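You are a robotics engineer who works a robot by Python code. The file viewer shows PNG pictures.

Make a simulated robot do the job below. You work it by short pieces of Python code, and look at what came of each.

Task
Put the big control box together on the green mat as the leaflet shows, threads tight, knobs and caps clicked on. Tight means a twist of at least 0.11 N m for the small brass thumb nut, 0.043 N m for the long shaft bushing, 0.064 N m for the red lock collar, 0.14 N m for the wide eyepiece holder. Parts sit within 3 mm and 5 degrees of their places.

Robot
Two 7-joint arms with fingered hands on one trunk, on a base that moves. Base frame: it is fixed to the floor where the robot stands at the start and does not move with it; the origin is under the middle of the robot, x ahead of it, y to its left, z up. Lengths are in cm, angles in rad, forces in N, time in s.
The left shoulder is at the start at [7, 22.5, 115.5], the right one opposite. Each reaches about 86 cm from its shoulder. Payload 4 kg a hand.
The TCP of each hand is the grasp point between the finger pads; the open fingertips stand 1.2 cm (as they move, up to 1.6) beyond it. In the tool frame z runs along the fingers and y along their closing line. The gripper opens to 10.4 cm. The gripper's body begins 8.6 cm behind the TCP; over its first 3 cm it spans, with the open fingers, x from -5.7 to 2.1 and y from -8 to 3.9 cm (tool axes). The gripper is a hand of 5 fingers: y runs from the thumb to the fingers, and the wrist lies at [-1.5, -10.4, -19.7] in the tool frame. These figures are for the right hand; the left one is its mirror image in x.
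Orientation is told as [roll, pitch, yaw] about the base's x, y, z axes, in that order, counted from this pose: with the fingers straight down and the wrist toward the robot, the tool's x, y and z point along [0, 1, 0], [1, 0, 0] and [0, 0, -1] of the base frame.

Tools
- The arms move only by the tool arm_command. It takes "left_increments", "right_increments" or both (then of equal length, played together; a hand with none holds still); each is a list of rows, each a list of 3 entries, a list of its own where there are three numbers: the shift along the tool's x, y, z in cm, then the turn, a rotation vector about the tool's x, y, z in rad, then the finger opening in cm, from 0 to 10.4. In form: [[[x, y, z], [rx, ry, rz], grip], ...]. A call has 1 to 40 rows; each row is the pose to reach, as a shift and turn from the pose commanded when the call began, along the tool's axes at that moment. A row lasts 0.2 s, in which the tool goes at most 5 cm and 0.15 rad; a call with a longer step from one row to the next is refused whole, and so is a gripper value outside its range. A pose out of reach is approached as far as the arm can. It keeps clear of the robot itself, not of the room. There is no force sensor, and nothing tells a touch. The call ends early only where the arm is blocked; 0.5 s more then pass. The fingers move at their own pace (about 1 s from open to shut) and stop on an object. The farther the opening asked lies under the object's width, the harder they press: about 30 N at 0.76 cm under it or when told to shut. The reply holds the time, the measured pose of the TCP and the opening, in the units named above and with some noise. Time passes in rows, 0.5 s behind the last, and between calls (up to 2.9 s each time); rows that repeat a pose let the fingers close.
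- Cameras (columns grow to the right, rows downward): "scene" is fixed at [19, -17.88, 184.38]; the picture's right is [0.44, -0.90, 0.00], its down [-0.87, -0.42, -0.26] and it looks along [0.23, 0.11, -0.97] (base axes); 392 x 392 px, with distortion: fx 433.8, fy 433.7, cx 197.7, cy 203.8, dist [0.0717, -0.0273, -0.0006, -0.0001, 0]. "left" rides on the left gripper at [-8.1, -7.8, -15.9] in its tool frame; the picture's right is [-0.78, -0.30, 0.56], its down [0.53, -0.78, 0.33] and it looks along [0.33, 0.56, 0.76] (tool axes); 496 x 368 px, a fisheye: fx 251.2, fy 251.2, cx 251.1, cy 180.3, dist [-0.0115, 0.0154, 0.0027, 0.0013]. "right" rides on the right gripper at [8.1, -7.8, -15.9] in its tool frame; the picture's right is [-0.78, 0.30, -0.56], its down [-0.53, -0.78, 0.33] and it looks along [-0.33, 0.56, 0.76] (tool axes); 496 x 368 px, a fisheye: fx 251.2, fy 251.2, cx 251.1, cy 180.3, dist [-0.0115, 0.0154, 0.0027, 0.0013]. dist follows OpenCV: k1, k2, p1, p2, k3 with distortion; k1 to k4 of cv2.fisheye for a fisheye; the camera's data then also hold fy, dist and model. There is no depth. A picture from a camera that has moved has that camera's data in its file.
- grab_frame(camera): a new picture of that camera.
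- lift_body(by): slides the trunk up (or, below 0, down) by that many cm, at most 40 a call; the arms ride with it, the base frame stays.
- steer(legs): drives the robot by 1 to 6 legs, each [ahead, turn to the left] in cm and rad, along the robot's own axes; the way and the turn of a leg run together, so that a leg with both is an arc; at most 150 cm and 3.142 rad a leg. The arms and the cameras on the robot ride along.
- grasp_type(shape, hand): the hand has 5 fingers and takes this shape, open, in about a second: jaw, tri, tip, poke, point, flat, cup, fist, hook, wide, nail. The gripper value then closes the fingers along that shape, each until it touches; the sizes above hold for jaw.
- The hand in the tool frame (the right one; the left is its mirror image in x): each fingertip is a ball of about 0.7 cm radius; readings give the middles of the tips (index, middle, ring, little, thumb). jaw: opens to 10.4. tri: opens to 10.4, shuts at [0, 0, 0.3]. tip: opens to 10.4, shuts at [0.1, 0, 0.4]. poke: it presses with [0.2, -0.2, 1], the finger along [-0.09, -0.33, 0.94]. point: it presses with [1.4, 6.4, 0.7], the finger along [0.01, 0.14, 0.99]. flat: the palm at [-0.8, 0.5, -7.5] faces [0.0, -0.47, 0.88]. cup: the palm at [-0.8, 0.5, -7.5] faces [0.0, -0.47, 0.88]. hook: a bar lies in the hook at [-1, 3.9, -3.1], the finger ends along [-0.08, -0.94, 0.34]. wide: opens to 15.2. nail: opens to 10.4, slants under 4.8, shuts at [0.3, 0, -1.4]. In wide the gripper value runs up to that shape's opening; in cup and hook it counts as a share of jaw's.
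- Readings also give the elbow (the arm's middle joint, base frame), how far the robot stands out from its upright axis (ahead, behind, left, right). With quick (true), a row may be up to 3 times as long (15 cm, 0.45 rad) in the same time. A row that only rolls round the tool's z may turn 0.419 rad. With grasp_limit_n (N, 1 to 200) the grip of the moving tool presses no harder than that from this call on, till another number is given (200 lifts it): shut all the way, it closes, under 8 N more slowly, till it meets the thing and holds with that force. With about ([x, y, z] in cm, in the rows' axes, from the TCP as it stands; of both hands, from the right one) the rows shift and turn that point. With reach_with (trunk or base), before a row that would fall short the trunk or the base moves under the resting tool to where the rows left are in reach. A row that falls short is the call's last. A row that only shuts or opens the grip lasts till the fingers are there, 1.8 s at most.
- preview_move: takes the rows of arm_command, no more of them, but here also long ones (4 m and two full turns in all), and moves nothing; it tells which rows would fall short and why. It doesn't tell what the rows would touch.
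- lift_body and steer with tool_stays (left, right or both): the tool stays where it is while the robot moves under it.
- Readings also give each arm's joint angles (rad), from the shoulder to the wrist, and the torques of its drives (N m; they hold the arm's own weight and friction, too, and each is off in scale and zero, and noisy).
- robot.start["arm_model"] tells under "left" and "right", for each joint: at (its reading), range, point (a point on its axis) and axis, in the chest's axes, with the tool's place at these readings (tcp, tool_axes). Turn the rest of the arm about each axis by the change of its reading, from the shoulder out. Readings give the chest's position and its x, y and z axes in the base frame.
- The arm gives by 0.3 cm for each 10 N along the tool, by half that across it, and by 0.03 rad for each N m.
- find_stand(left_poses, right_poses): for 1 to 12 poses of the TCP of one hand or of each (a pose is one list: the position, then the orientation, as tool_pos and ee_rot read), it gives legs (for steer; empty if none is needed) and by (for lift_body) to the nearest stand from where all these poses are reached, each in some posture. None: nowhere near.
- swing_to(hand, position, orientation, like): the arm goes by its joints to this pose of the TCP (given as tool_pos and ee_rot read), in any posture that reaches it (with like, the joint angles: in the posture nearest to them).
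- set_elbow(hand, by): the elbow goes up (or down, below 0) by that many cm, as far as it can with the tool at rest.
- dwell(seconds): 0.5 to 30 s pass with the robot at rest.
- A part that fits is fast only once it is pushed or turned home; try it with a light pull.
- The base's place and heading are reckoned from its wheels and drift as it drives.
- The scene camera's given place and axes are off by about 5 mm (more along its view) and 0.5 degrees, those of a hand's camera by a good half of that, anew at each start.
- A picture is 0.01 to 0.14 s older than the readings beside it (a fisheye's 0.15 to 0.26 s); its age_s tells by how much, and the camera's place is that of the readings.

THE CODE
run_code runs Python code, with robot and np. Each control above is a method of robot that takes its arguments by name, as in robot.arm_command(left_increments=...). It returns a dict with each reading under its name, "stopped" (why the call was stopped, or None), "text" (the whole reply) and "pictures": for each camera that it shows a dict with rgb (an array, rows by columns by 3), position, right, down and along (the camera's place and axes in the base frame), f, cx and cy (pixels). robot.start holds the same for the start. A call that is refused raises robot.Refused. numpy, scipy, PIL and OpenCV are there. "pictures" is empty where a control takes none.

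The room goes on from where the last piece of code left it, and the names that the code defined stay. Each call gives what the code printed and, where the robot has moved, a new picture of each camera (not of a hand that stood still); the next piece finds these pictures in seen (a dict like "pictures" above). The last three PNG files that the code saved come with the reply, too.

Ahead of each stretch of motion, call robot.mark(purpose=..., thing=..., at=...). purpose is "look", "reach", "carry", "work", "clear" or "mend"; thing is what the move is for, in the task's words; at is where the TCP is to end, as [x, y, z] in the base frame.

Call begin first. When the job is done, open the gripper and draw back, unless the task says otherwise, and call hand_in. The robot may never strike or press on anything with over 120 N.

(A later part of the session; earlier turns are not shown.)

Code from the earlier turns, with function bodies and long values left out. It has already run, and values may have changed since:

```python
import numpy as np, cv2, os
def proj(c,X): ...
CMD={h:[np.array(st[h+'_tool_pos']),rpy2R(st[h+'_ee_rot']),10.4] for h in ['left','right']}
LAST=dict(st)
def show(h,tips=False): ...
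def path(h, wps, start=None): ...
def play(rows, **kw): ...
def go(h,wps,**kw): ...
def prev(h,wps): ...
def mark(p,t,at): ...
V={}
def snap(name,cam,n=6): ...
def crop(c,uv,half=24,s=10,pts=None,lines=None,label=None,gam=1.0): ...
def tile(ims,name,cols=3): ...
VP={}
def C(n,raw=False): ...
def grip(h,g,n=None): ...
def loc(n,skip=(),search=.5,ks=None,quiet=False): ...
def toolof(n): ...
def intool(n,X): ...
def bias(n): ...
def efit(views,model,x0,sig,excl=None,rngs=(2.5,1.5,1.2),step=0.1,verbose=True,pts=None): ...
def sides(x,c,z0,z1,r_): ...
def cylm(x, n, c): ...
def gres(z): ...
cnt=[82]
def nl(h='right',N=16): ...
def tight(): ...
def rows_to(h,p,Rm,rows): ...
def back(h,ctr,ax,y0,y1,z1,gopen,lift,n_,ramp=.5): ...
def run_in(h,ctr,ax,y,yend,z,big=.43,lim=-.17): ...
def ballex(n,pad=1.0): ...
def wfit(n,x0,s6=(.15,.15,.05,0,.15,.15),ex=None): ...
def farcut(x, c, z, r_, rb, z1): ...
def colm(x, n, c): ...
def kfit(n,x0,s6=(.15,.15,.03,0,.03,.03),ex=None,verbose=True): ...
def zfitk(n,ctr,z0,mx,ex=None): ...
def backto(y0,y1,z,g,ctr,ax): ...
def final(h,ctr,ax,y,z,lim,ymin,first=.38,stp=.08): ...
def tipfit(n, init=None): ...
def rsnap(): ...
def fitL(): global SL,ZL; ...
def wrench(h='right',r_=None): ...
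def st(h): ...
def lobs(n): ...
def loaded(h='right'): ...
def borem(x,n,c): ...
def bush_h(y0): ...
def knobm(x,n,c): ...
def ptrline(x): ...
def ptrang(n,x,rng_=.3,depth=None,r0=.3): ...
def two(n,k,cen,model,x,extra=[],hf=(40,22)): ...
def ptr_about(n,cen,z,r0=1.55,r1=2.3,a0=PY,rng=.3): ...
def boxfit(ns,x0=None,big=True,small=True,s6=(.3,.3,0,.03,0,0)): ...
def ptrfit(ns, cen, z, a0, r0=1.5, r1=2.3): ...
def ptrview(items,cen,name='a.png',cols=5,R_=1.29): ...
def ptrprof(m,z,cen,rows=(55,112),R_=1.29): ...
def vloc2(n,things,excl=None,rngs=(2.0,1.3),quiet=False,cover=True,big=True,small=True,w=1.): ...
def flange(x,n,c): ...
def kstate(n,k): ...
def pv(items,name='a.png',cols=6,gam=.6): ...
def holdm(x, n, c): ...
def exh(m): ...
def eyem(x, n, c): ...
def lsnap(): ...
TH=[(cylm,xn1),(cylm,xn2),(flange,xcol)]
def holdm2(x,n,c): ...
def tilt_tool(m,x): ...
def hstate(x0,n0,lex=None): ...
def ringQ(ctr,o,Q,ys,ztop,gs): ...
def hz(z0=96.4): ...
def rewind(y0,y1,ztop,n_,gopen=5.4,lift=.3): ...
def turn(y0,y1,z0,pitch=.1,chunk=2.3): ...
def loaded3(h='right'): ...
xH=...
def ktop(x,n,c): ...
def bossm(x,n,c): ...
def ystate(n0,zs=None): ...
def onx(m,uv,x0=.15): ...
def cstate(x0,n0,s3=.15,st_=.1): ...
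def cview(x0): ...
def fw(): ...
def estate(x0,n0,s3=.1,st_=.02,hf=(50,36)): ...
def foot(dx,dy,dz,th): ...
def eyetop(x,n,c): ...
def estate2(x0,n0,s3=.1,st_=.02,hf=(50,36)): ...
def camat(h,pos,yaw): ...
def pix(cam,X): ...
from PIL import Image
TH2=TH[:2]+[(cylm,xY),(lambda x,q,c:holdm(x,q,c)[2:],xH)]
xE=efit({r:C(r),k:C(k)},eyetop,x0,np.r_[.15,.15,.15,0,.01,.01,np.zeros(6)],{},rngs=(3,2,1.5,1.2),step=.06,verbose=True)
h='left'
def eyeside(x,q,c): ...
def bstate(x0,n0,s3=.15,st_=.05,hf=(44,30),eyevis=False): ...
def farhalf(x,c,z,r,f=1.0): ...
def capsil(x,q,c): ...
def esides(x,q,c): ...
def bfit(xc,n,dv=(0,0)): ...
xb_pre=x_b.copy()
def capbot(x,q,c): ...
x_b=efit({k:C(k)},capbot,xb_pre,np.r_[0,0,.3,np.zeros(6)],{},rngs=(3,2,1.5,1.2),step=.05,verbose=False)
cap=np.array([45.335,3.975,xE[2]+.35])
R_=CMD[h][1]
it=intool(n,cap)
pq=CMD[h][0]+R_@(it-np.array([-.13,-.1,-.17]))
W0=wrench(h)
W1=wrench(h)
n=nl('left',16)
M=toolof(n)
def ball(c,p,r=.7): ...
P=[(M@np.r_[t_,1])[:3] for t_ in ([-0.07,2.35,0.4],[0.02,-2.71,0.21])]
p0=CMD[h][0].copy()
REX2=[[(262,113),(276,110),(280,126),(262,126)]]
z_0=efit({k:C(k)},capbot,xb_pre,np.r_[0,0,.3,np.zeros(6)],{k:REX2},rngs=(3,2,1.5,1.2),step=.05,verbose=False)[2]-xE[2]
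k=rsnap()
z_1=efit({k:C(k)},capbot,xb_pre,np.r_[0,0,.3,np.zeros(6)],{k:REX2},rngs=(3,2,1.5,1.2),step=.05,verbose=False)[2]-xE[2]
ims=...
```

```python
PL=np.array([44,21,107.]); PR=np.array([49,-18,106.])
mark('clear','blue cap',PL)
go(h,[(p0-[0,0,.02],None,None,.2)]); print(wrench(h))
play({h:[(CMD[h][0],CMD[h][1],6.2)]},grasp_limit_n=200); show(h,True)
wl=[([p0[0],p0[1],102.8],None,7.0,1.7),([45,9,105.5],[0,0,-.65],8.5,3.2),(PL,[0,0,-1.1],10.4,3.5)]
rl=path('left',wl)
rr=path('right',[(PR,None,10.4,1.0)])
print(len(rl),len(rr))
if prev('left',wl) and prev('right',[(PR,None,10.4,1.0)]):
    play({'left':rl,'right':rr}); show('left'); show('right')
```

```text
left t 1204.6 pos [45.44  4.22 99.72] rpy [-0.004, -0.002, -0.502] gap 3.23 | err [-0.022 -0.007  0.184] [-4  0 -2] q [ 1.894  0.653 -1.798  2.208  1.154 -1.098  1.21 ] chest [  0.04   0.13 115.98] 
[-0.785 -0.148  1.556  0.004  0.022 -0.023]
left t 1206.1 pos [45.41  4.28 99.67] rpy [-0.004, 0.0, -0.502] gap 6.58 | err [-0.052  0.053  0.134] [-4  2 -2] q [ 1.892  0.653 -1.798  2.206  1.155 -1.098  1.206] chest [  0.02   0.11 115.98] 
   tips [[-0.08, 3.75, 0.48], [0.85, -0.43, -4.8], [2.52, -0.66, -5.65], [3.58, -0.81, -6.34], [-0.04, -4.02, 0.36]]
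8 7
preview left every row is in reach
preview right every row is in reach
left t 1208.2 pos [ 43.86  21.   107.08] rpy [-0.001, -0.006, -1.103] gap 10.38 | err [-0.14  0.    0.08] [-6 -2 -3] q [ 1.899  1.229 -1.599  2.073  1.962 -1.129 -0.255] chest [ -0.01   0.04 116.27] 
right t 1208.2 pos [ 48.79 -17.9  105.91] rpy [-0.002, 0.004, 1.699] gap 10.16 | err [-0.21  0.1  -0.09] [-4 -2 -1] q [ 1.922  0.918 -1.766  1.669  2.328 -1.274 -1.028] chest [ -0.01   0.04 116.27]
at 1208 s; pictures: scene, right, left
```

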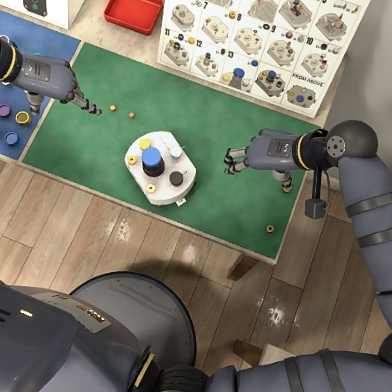

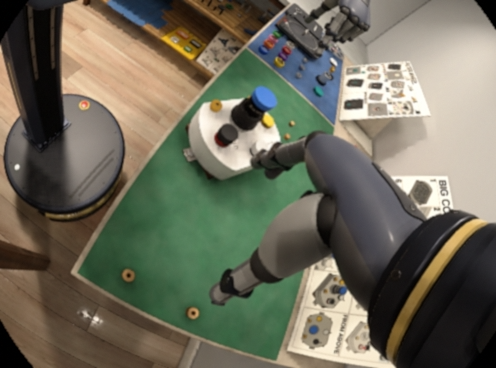

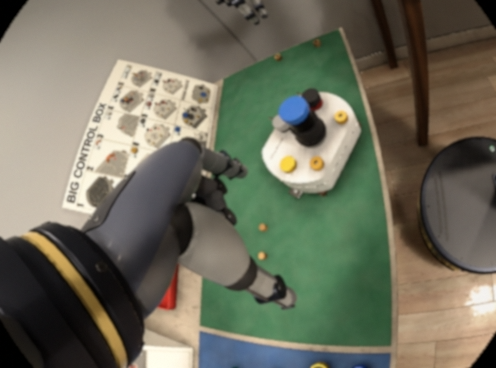

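```python
cnt[0]+=1
kr=rsnap(); kl=lsnap()
VP[kr]=np.zeros(6); loc(kr); vloc2(kr,TH2,None,big=False,small=False,rngs=(4,3,2,1.3))
VP[kl]=np.zeros(6); loc(kl); vloc2(kl,TH2,None,big=False,small=False,rngs=(4,3,2,1.3))
xf=efit({kr:C(kr),kl:C(kl)},capsil,x_b,np.r_[.2,.2,.3,0,.05,.05,0,0,0],{},rngs=(3,2,1.5,1.2),step=.05,verbose=False); print('blue cap',xf[:3],xf[:3]-xE[:3],xf[4:6])
snap('Sfin','scene',24); cs=C('Sfin') if False else V['Sfin']
ims=[]
for m in (kr,kl):
    c=C(m); cn=proj(c,np.array([46.3,3.4,93.5])); ims+=[crop(c,cn,62,480/124,label=m,gam=.8)]
ims+=[crop(cs,(161,168),46,480/92,label='scene',gam=.9),crop(cs,(272,88),56,480/112,label='leaflet',gam=1.1)]
ims=[cv2.resize(i,(480,480)) for i in ims]
tile(ims,'a.png',2)
```

```text
R255r feats 3 view corr [-0.007 -0.029  0.016] [ 2.625 -0.565 -0.094] rms 0.06
R255r vloc2 182 433 3 [ 0.014 -0.103 -0.059] [ 2.411 -1.698  0.295] rms 0.38
L255l no feats
L255l vloc2 289 541 0 [-0.064 -0.101  0.12 ] [-0.799 -2.205 -8.148] rms 0.36
blue cap [45.299  3.957 99.898] [-0.041 -0.041  0.358] [ 0.011 -0.072]
at 1208 s; pictures: a.png
```

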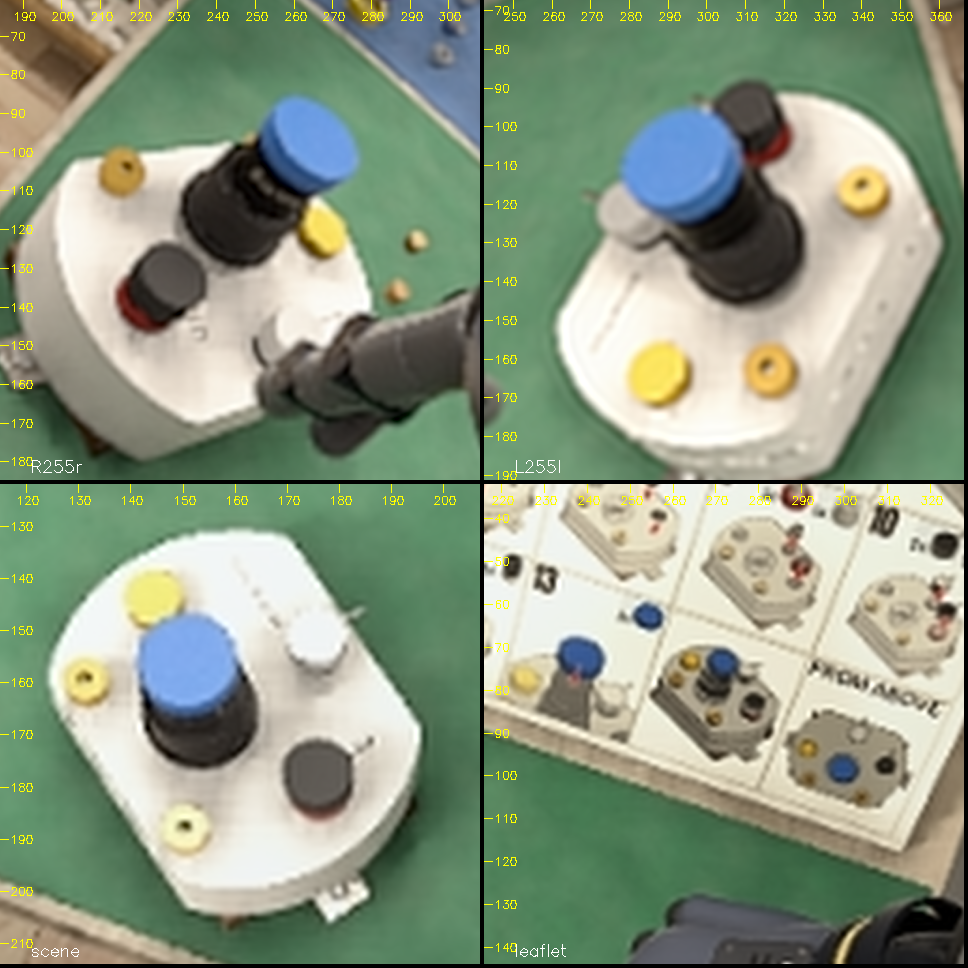

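```python
def capall(x,q,c): return capsil(x,q,c)+sides(x,c,-.2,-x[8]+.2,x[6])
V['Sx']=V['Sfin']
for views,ex in (([kr,kl],{}),(['L253','R254r'],{'L253':[[(238,190),(262,190),(261,204),(249,211),(238,211)],[(256,247),(284,244),(284,265),(256,265)]],'R254r':REX2+[[(243,76),(262,76),(260,88),(248,91),(243,90)]]})):
    for fr in (0,1):
        xq=efit({m:C(m) for m in views},capall,x_b,np.r_[.2,.2,.3,0,.08,.08,.08*fr,0,.15*fr],ex,rngs=(3,2,1.5,1.2),step=.05,verbose=False); print(views,fr,xq[:3]-xE[:3],xq[4:])
x_l=x_b.copy(); x_l[:3]=[45.33,3.97,99.89]; x_l[4:6]=0
xl=efit({m:C(m) for m in (kr,kl)},capall,x_l,np.r_[.2,.2,.3,0,0,0,.08,0,.15],{},rngs=(3,2,1.5,1.2),step=.05,verbose=True)
ims=[]
for m in (kr,kl):
    c=C(m); cn=proj(c,x_l[:3]-[0,0,.8]); ims+=[crop(c,cn,20,8,label=m,gam=.7),crop(c,cn,20,8,lines=cylm(xl,m,c),label='level',gam=.7),crop(c,cn,20,8,lines=cylm(xf,m,c),label='tilted',gam=.7)]
tile(ims,'a.png',3)
```

```text
['R255r', 'L255l'] 0 [-0.042 -0.036  0.357] [ 0.011 -0.076  1.953  0.     1.056]
['R255r', 'L255l'] 1 [ 0.025 -0.032  0.347] [ 0.001 -0.02   2.009  0.     1.111]
['L253', 'R254r'] 0 [-0.074 -0.063  0.341] [ 0.007 -0.024  1.953  0.     1.056]
['L253', 'R254r'] 1 [-0.066 -0.059  0.349] [ 0.002 -0.013  1.955  0.     1.073]
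fit [45.378  3.966 99.897  0.     0.     0.     2.007  0.     1.132] 
  sd [0.006 0.007 0.011 0.    0.    0.    0.008 0.    0.021] rms 0.47 n 471
at 1208 s; pictures: a.png
```

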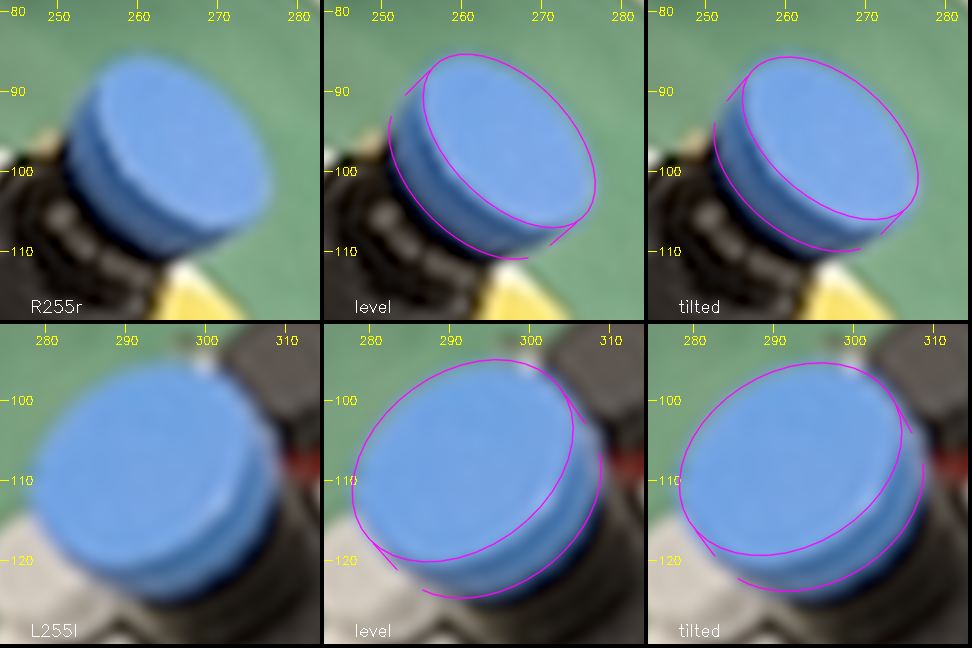

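```python
a=robot.start['pictures']['scene']['rgb']; b=V['Sfin']['rgbf'].clip(0,255).astype(np.uint8)
A=cv2.resize(np.ascontiguousarray(a[:280,:340]),None,fx=2.2,fy=2.2,interpolation=cv2.INTER_CUBIC); B=cv2.resize(np.ascontiguousarray(b[:280,:340]),None,fx=2.2,fy=2.2,interpolation=cv2.INTER_CUBIC)
Image.fromarray(np.hstack([A,B])).save('a.png')
```

```text
at 1208 s; pictures: a.png
```

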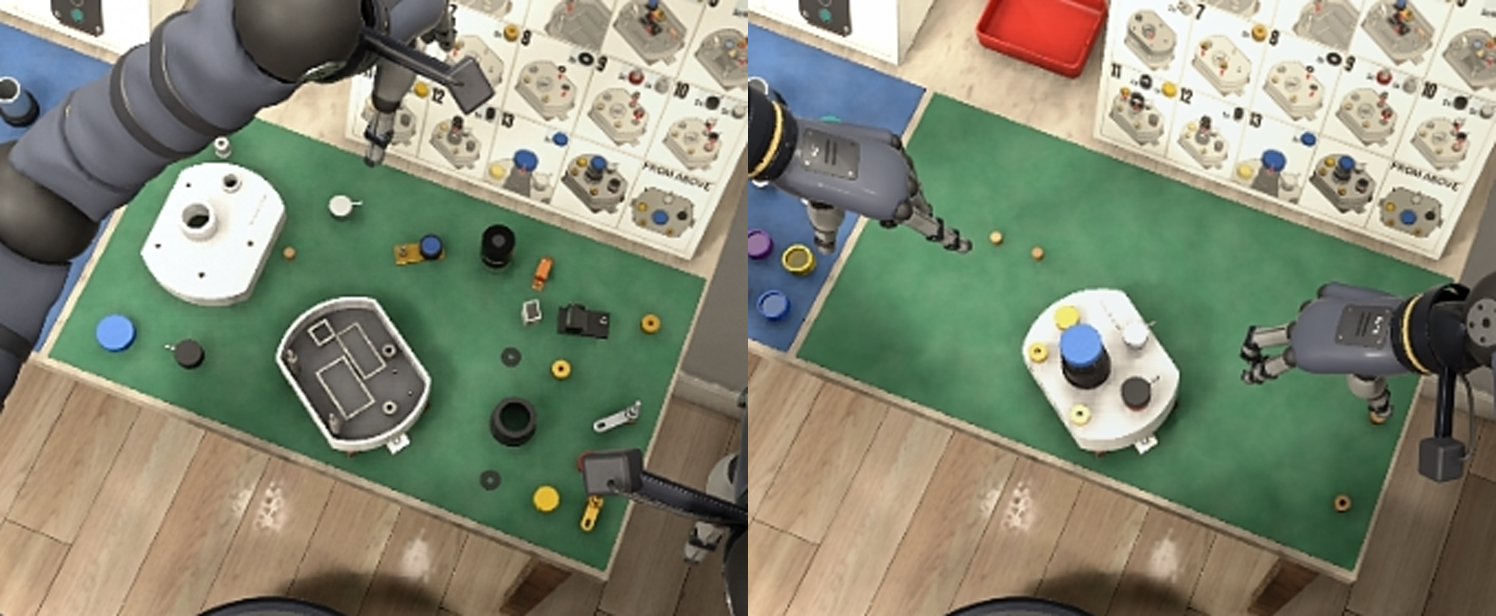

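Request:
hand_in()

```text
Handed in.
```

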